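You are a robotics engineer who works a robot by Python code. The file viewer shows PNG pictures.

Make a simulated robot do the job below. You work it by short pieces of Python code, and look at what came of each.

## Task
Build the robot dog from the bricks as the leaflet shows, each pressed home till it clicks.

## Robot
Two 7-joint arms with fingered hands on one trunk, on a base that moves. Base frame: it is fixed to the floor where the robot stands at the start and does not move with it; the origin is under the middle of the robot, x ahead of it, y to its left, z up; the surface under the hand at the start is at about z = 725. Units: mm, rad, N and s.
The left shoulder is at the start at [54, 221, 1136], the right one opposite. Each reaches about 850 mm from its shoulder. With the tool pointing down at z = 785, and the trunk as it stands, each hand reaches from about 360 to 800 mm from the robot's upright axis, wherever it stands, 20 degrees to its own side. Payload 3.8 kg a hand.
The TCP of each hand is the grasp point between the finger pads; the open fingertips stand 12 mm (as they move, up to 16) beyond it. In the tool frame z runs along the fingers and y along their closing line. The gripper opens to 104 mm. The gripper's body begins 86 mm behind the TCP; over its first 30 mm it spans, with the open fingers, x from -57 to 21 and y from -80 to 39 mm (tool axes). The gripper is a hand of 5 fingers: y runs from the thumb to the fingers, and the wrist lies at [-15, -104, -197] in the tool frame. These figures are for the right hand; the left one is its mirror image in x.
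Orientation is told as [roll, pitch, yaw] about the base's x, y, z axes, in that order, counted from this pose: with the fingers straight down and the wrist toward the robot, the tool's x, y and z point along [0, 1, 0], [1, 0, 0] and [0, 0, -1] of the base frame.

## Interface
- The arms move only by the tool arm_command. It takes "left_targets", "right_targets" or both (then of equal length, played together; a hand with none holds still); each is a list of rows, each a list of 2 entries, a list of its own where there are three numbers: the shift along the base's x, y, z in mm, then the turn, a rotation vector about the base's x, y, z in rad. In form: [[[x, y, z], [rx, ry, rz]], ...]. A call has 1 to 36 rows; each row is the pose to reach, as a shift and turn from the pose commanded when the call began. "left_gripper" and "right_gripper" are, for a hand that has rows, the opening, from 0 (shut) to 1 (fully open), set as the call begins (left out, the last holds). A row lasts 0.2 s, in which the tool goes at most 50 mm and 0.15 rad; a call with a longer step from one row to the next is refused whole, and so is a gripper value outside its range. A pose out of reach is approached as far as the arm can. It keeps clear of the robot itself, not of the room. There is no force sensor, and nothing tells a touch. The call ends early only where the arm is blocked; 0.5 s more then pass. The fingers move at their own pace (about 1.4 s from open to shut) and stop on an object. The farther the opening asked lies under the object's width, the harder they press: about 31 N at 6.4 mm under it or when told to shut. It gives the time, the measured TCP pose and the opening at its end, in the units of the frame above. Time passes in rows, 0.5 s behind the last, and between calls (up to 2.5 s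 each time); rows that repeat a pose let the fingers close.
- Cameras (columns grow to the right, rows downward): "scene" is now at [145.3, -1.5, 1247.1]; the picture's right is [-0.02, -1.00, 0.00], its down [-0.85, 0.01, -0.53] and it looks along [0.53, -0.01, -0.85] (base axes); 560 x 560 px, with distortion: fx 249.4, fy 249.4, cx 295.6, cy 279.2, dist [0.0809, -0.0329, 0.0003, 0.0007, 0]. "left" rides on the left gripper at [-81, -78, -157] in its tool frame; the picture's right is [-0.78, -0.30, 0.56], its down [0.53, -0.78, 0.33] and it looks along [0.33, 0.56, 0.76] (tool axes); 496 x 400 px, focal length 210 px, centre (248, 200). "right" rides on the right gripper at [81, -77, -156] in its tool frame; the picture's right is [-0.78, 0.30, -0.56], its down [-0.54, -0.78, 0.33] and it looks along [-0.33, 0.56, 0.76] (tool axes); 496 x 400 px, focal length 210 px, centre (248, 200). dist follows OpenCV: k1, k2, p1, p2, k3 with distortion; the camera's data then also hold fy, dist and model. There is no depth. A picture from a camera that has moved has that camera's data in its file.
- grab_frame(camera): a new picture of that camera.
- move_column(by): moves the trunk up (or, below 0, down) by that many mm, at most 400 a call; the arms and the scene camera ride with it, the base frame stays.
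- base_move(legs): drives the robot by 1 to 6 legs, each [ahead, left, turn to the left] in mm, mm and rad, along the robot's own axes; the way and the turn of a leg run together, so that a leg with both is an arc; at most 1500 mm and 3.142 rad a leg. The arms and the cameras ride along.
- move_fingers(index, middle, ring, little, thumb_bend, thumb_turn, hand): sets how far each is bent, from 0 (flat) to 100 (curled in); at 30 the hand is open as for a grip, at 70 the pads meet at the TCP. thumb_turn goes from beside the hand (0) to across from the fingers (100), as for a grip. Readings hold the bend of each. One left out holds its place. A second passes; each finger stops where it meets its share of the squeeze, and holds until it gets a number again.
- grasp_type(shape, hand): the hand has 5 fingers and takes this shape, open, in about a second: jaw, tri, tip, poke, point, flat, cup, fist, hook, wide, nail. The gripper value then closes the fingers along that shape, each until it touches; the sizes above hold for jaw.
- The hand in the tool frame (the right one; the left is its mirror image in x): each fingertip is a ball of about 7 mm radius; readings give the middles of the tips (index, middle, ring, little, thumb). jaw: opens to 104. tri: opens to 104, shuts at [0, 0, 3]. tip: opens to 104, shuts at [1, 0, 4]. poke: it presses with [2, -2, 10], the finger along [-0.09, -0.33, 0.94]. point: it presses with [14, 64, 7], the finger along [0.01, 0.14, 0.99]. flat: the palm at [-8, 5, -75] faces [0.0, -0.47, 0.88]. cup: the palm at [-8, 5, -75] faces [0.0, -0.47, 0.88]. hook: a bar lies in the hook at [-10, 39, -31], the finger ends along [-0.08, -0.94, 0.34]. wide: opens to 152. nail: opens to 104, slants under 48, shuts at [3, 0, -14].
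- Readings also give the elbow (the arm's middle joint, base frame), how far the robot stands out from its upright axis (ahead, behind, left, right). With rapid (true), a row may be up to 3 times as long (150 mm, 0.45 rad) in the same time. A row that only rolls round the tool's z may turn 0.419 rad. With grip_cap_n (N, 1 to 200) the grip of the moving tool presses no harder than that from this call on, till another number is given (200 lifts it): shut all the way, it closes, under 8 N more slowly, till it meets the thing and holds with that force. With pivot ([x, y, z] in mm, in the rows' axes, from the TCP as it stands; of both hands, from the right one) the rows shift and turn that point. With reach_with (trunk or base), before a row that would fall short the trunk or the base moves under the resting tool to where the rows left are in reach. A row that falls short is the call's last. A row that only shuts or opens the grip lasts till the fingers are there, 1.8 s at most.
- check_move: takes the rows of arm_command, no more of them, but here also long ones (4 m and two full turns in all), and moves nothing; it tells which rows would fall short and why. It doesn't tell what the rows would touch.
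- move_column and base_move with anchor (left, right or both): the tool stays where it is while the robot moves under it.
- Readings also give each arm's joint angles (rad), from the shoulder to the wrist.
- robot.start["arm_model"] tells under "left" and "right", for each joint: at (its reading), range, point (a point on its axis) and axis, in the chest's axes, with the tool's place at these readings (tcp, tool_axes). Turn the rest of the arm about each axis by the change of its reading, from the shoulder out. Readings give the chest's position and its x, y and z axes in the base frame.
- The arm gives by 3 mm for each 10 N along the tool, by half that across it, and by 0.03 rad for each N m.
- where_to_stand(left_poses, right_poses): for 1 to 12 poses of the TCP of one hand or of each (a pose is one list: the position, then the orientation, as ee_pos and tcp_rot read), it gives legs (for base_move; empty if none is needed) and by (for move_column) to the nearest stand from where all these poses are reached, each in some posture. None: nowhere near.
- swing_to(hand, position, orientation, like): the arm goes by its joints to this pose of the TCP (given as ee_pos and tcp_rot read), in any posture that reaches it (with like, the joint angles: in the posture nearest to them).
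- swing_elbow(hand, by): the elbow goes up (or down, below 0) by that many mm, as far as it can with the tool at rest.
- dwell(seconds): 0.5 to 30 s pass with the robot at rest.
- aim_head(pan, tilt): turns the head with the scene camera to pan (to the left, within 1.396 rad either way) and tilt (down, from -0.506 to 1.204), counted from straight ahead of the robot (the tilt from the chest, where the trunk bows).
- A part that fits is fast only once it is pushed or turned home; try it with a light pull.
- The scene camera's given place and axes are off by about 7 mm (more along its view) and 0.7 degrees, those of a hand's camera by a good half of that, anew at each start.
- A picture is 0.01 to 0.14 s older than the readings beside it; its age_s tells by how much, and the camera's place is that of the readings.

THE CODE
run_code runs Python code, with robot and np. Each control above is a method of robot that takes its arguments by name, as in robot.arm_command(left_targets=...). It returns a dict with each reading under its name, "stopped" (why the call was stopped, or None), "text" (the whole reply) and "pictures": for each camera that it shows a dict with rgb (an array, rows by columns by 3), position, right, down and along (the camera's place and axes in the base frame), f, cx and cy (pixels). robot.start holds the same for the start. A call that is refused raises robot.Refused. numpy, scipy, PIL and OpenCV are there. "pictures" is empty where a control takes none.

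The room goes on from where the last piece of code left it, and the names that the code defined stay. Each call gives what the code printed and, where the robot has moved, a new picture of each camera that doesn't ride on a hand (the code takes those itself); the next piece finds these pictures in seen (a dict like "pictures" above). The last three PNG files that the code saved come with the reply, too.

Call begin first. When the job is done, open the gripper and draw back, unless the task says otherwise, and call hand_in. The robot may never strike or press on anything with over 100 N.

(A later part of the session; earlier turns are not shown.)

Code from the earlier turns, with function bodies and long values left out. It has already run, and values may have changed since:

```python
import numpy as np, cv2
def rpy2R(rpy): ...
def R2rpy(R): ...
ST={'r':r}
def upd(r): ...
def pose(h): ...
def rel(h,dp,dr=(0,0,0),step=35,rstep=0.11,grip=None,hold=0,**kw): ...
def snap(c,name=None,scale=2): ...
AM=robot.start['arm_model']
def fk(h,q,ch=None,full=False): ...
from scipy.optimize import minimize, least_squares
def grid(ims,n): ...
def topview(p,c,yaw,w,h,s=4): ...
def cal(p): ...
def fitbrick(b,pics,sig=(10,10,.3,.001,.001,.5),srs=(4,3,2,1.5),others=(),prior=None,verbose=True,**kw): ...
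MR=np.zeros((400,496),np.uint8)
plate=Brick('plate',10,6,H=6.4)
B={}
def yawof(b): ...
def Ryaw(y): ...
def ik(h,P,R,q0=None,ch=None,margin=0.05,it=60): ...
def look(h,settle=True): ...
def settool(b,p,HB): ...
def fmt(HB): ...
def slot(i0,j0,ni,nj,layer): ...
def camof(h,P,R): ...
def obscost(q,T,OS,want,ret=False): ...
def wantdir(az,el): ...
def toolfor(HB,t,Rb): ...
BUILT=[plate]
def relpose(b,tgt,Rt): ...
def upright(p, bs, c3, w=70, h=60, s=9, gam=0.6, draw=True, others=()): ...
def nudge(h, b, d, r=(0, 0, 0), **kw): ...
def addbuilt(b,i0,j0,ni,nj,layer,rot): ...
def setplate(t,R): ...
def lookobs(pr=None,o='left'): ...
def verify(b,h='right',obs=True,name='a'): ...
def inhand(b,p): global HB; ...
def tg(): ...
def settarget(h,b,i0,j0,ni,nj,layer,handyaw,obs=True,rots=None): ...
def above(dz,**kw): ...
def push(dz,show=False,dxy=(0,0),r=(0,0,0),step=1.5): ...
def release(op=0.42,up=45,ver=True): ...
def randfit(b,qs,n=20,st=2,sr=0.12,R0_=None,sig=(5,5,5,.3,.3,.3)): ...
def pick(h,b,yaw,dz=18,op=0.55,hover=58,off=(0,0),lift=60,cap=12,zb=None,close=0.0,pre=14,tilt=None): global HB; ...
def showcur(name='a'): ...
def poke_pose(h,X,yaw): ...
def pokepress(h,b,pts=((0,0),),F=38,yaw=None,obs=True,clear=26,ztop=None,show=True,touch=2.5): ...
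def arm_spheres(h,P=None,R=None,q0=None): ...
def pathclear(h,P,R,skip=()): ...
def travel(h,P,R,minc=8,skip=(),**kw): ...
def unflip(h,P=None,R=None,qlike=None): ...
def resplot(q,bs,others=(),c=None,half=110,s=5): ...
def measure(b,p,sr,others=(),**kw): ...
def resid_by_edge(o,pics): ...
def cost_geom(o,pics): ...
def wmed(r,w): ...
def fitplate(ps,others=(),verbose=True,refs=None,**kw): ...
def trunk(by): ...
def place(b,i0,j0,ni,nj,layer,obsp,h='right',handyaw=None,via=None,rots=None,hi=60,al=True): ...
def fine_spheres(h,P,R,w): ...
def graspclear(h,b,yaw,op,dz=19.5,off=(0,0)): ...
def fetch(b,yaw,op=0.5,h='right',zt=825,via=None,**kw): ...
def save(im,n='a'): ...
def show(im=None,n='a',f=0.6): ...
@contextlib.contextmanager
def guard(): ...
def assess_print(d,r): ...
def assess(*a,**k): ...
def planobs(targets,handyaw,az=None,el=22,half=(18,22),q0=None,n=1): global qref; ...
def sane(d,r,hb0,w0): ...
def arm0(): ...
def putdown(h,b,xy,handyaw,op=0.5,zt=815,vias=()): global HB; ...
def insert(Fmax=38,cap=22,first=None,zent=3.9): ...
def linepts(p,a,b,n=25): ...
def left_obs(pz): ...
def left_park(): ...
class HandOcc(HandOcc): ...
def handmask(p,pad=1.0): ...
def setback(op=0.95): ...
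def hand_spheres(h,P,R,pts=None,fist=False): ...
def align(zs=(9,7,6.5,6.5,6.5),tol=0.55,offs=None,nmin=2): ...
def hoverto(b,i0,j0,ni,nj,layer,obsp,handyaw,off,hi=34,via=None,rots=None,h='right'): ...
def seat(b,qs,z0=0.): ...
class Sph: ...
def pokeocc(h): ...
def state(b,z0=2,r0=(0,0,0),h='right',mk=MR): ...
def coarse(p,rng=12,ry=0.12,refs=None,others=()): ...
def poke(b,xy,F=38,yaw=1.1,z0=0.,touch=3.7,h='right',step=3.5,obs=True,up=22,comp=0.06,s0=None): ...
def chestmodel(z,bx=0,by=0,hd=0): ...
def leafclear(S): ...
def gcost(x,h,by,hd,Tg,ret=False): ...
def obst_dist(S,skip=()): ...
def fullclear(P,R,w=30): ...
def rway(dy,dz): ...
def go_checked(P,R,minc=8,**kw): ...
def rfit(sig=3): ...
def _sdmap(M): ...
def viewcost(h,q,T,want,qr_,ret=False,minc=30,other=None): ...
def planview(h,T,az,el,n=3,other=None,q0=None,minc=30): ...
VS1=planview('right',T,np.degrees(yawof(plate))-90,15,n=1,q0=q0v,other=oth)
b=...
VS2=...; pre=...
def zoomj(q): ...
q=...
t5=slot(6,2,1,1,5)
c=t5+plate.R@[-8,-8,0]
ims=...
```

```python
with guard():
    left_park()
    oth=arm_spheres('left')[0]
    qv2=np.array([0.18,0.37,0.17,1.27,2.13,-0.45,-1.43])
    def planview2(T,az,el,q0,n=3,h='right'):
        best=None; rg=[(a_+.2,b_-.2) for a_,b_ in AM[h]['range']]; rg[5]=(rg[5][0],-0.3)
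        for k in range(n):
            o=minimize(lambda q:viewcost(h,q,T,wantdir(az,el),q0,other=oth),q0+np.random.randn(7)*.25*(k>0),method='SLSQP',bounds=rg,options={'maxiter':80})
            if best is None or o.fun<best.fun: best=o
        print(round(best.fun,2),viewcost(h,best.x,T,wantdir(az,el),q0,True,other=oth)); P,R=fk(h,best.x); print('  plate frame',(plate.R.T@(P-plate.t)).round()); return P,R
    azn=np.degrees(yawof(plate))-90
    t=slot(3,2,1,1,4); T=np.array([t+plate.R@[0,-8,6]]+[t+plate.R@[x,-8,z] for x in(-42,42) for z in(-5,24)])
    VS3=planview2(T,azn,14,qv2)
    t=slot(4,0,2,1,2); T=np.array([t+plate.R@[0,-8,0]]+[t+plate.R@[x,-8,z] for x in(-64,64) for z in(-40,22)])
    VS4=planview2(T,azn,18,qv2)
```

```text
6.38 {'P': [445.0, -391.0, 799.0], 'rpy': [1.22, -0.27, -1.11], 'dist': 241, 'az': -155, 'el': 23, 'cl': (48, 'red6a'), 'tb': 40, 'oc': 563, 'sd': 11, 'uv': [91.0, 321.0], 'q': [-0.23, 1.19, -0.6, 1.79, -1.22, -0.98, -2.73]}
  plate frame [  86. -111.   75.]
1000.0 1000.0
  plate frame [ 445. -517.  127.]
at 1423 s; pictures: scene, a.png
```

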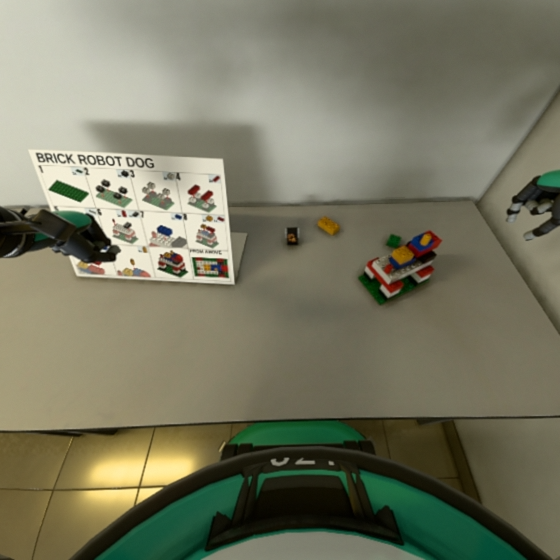

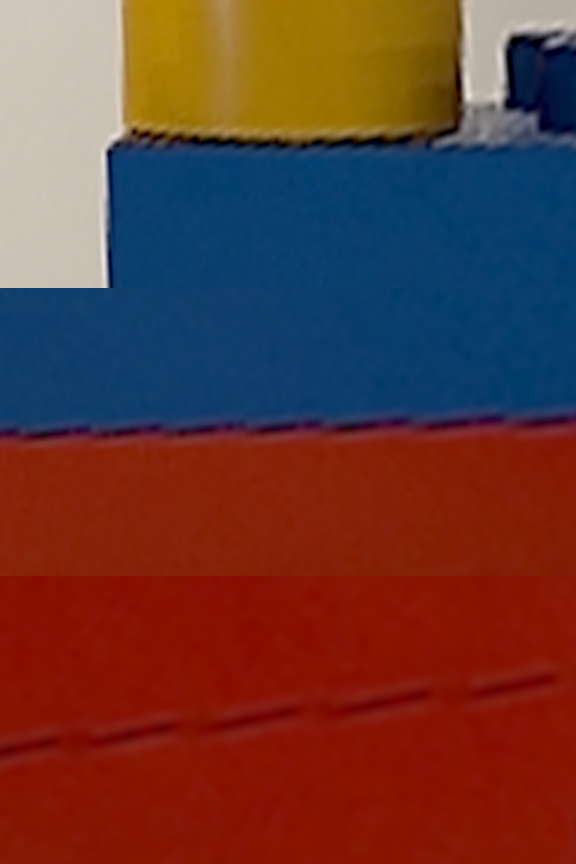

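```python
with guard():
    qv1=ik('right',VS1[0]+plate.R@[10,-60,0],VS1[1],q0=[0.51,0.5,-0.01,0.87,2.03,-0.8,-1.64])[0]
    t=slot(4,2,1,1,4); T=np.array([t+plate.R@[0,-8,6]]+[t+plate.R@[x,-8,z] for x in(-56,24) for z in(-5,24)])
    VS3=planview2(T,azn+35,15,qv1,n=2)
    t=slot(7,0,2,1,1); T=np.array([t+plate.R@[0,-8,0]]+[t+plate.R@[x,-8,z] for x in(-110,20) for z in(-20,40)])
    VS4=planview2(T,azn+10,25,qv1,n=2)
```

```text
5.15 {'P': [597.0, -367.0, 797.0], 'rpy': [-0.11, -0.73, 0.78], 'dist': 171, 'az': -119, 'el': 15, 'cl': (30, 'slope'), 'tb': 40, 'oc': 529, 'sd': 12, 'uv': [96.0, 105.0], 'q': [0.48, 0.58, 0.02, 0.87, 2.01, -1.05, -1.79]}
  plate frame [131.  36.  73.]
5.26 {'P': [544.0, -409.0, 796.0], 'rpy': [-0.47, -0.68, 0.97], 'dist': 190, 'az': -143, 'el': 25, 'cl': (30, 'red4'), 'tb': 40, 'oc': 557, 'sd': 12, 'uv': [132.0, 178.0], 'q': [0.16, 0.62, 0.18, 1.16, 2.09, -0.96, -2.03]}
  plate frame [146. -30.  72.]
at 1423 s; pictures: a.png
```

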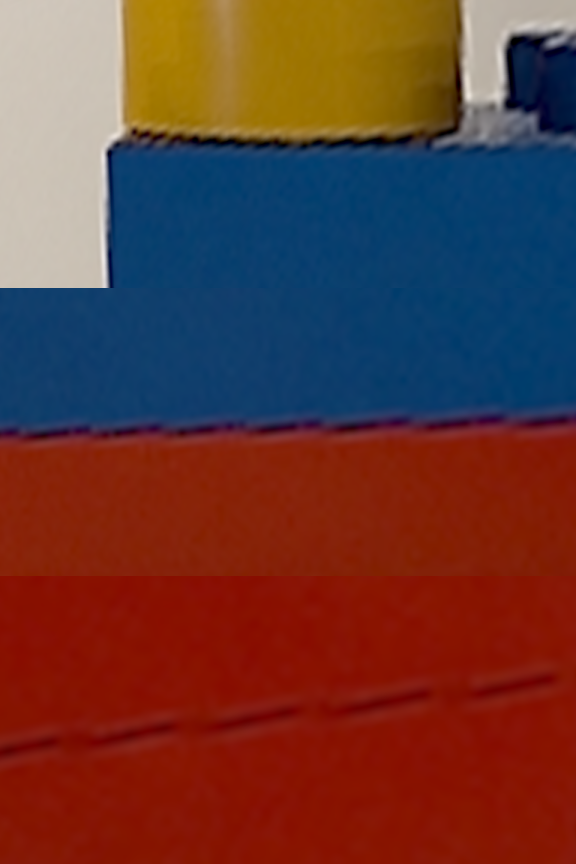

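```python
with guard():
    pre4=VS4[0]+plate.R@[25,-35,0]
    travel('right',[pre4[0],pre4[1],900],rpy2R([-0.25,-0.4,0.7]),minc=15)
    travel('right',pre4+[0,0,20],VS4[1],minc=15)
    travel('right',VS4[0]+plate.R@[3,-3,2],VS4[1],minc=15,step=15)
    p4=look('right')
    travel('right',VS3[0]+plate.R@[6,-6,2],VS3[1],minc=15,step=15)
    p3=look('right')
    travel('right',pre4+[0,0,20],VS4[1],minc=15)
    qs=fitplate([p4,p3]); 
    for o in BUILT[1:]: print(o.name,*seat(o,qs))
    c3=plate.t+plate.R@[0,-20,80]
    show(upright(qs[0],[],c3,w=200,h=190,s=5.5,draw=False,gam=.65),'a',1); show(upright(qs[1],[],c3,w=200,h=190,s=5.5,draw=False,gam=.65),'b',1)
    save(upright(qs[0],[],c3,w=200,h=190,s=8.5,draw=False,gam=.65))
```

```text
plate [ 507.9 -264.9  724.1] -1.1137 [(1801, 0.1), (1441, 0.16)]
blackA [-0.05  0.04  0.2 ] [ 0.004  0.003 -0.002]
blackB [-0.11  0.08 -0.01] [-0.001  0.002  0.003]
blackC [-0.1   0.12 -0.08] [-0.001  0.001 -0.001]
blackD [-0.04  0.11  0.09] [0.005 0.003 0.005]
whiteD [-0.24 -0.05 -0.81] [ 0.003 -0.006  0.015]
whiteB [ 0.04 -0.13  0.16] [ 0.001  0.002 -0.007]
whiteC [-0.09  0.06 -0.01] [ 0.002  0.002 -0.002]
whiteA [-0.02  0.38 -0.05] [0.007 0.003 0.   ]
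red6a [ 0.11 -0.41  0.02] [-0.004 -0.005  0.001]
red6b [ 0.15 -0.19  0.  ] [-0.001 -0.005  0.001]
white8b [-0.1  -0.01 -0.04] [-0.003 -0.     0.001]
white8a [ 0.04  0.02 -0.24] [ 0.01  -0.005 -0.004]
black4 [ 0.05 -0.17  0.09] [0.002 0.001 0.002]
rround [ 0.18 -0.21 -0.08] [-0.013 -0.012  0.   ]
blue3 [-0.16 -0.05  0.03] [-0.004  0.008  0.001]
red4 [ 0.07 -0.48  0.1 ] [-0.005 -0.001  0.006]
yellow2 [-0.12 -0.02 -0.1 ] [-0.014 -0.002  0.006]
slope [ 0.04 -0.28 -0.07] [-0.004 -0.009 -0.   ]
blue2 [ 0.04 -0.35  0.18] [ 0.009 -0.003  0.03 ]
yround [-0.11  0.44 -0.04] [-0.023 -0.008 -0.   ]
at 1431 s; pictures: scene, b.png, a.png
```

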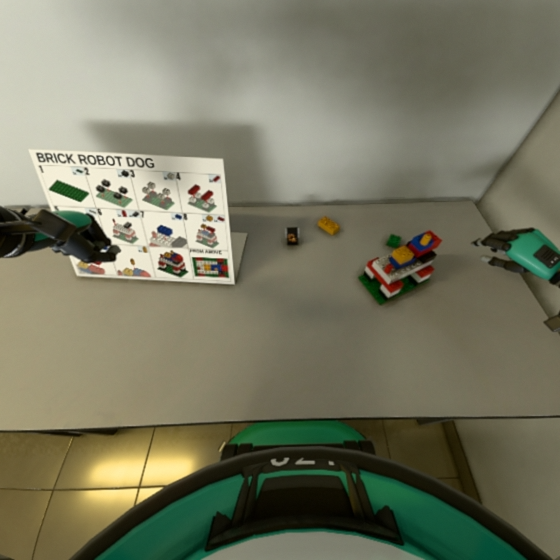

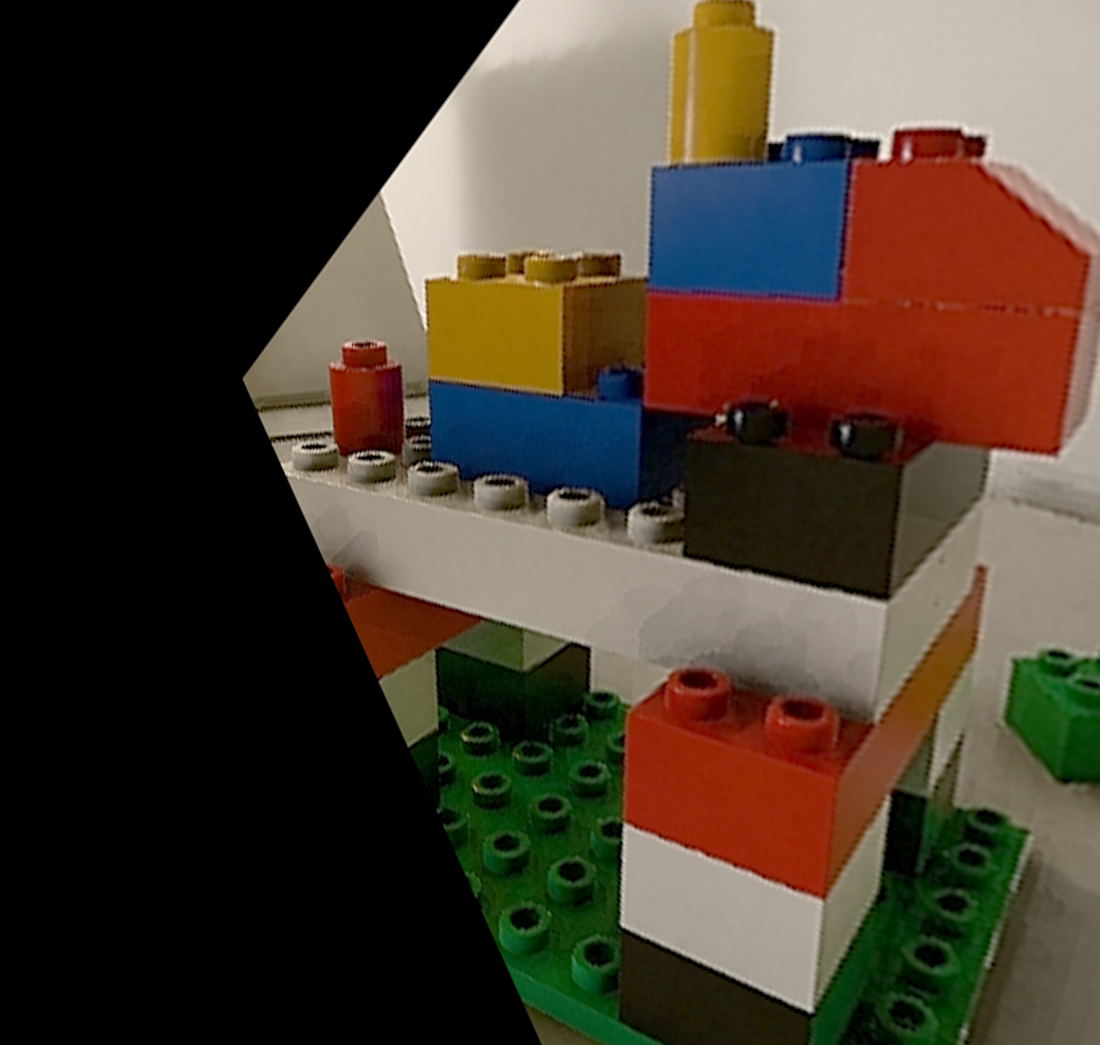

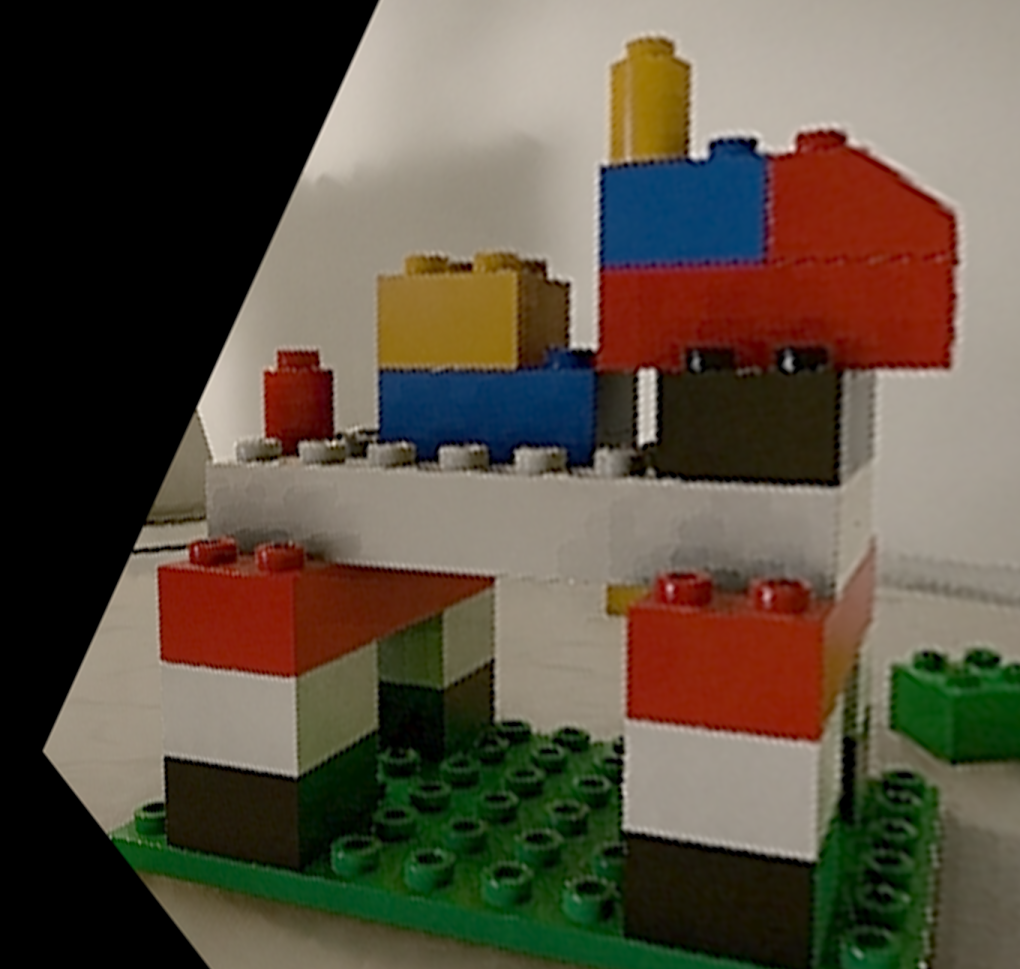

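```python
with guard():
    travel('right',[pre4[0],pre4[1],930],rpy2R([-0.25,-0.4,0.7]),minc=15)
    travel('right',[570,-330,960],rpy2R([0.1,0.1,0.3]),minc=15)
    p=look('right'); q=fitplate([p])[0]
    for nm,o in B.items():
        if o not in BUILT:
            t_,y_=o.t.copy(),yawof(o); fitbrick(o,[p],sig=(6,6,.3,.001,.001,.2),srs=(5,3,2,1.5),others=BUILT,verbose=False); print(nm,'moved',(o.t-t_).round(1),round(yawof(o)-y_,3),o.q)
    show(p['rgb'],'b',2)
    save(np.clip(255*(np.clip(topview(q,plate.t+[0,0,100],yawof(plate),220,150,5),0,255)/255)**.7,0,255))
    travel('right',[400,-380,960],Ryaw(0),minc=15)
    upd(robot.grasp_type(shape='jaw',hand='right')); rel('right',[0,0,0],grip=1.0,hold=3)
    travel('left',[380,380,960],Ryaw(0))
    upd(robot.grasp_type(shape='jaw',hand='left')); rel('left',[0,0,0],grip=1.0,hold=3)
    upd(robot.dwell(seconds=2))
    r=ST['r']; print(r['right_ee_pos'],r['right_width'],r['left_ee_pos'],r['left_width'],r['stands out'])
    show(robot.start['pictures']['scene']['rgb'],'c',1)
```

```text
plate [ 507.5 -264.9  724.1] -1.1129 [(1341, 0.14)]
yellow4 moved [-2.3 -0.2  0. ] 0.003 (174, np.float64(0.2295795846855455))
green2 moved [-1.   0.2 -0. ] 0.029 (120, np.float64(0.2165531922905246))
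left at [382.9, 381.5, 958.4] [-0.002, -0.001, -0.004] err [-2.9 -1.5  1.6] [0.002 0.001 0.004] w 0.0
[401.7, -378.6, 960.8] 94.8 [382.4, 381.3, 958.7] 101.5 [478.0, 316.0, 567.0, 563.0]
at 1445 s; pictures: scene, b.png, c.png, a.png
```

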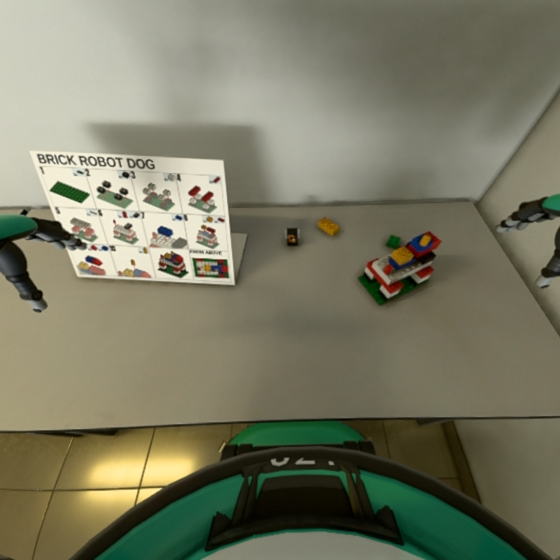

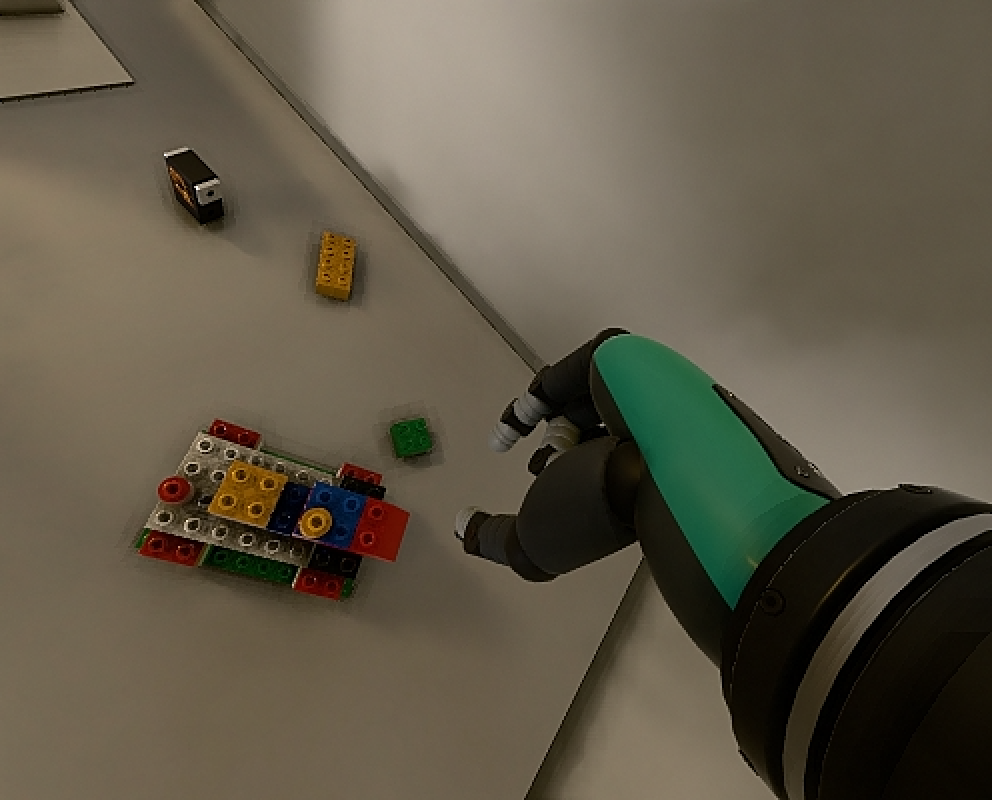

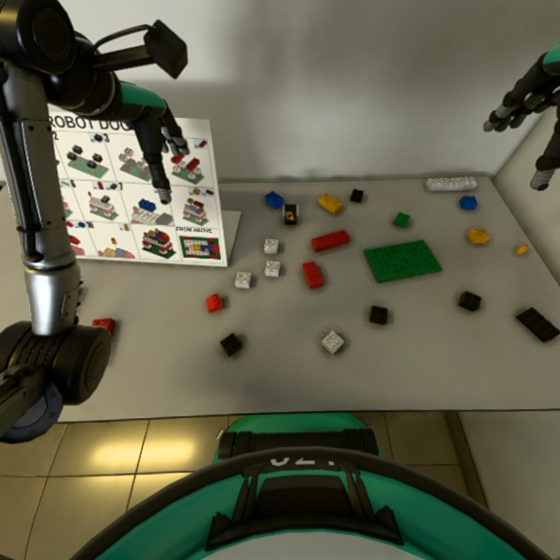

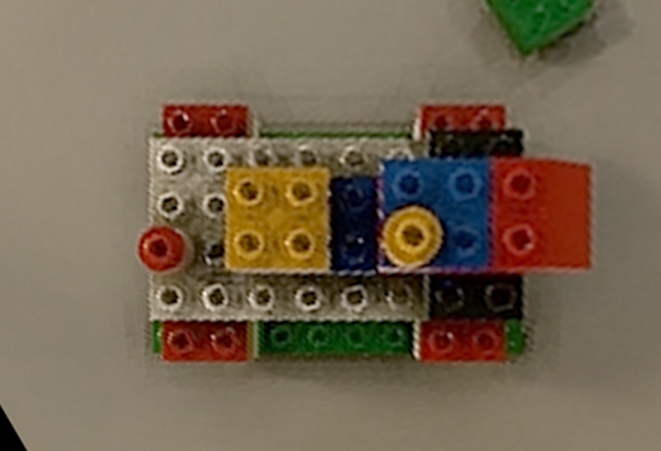

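Request:
hand_in()

```text
Handed in.
```

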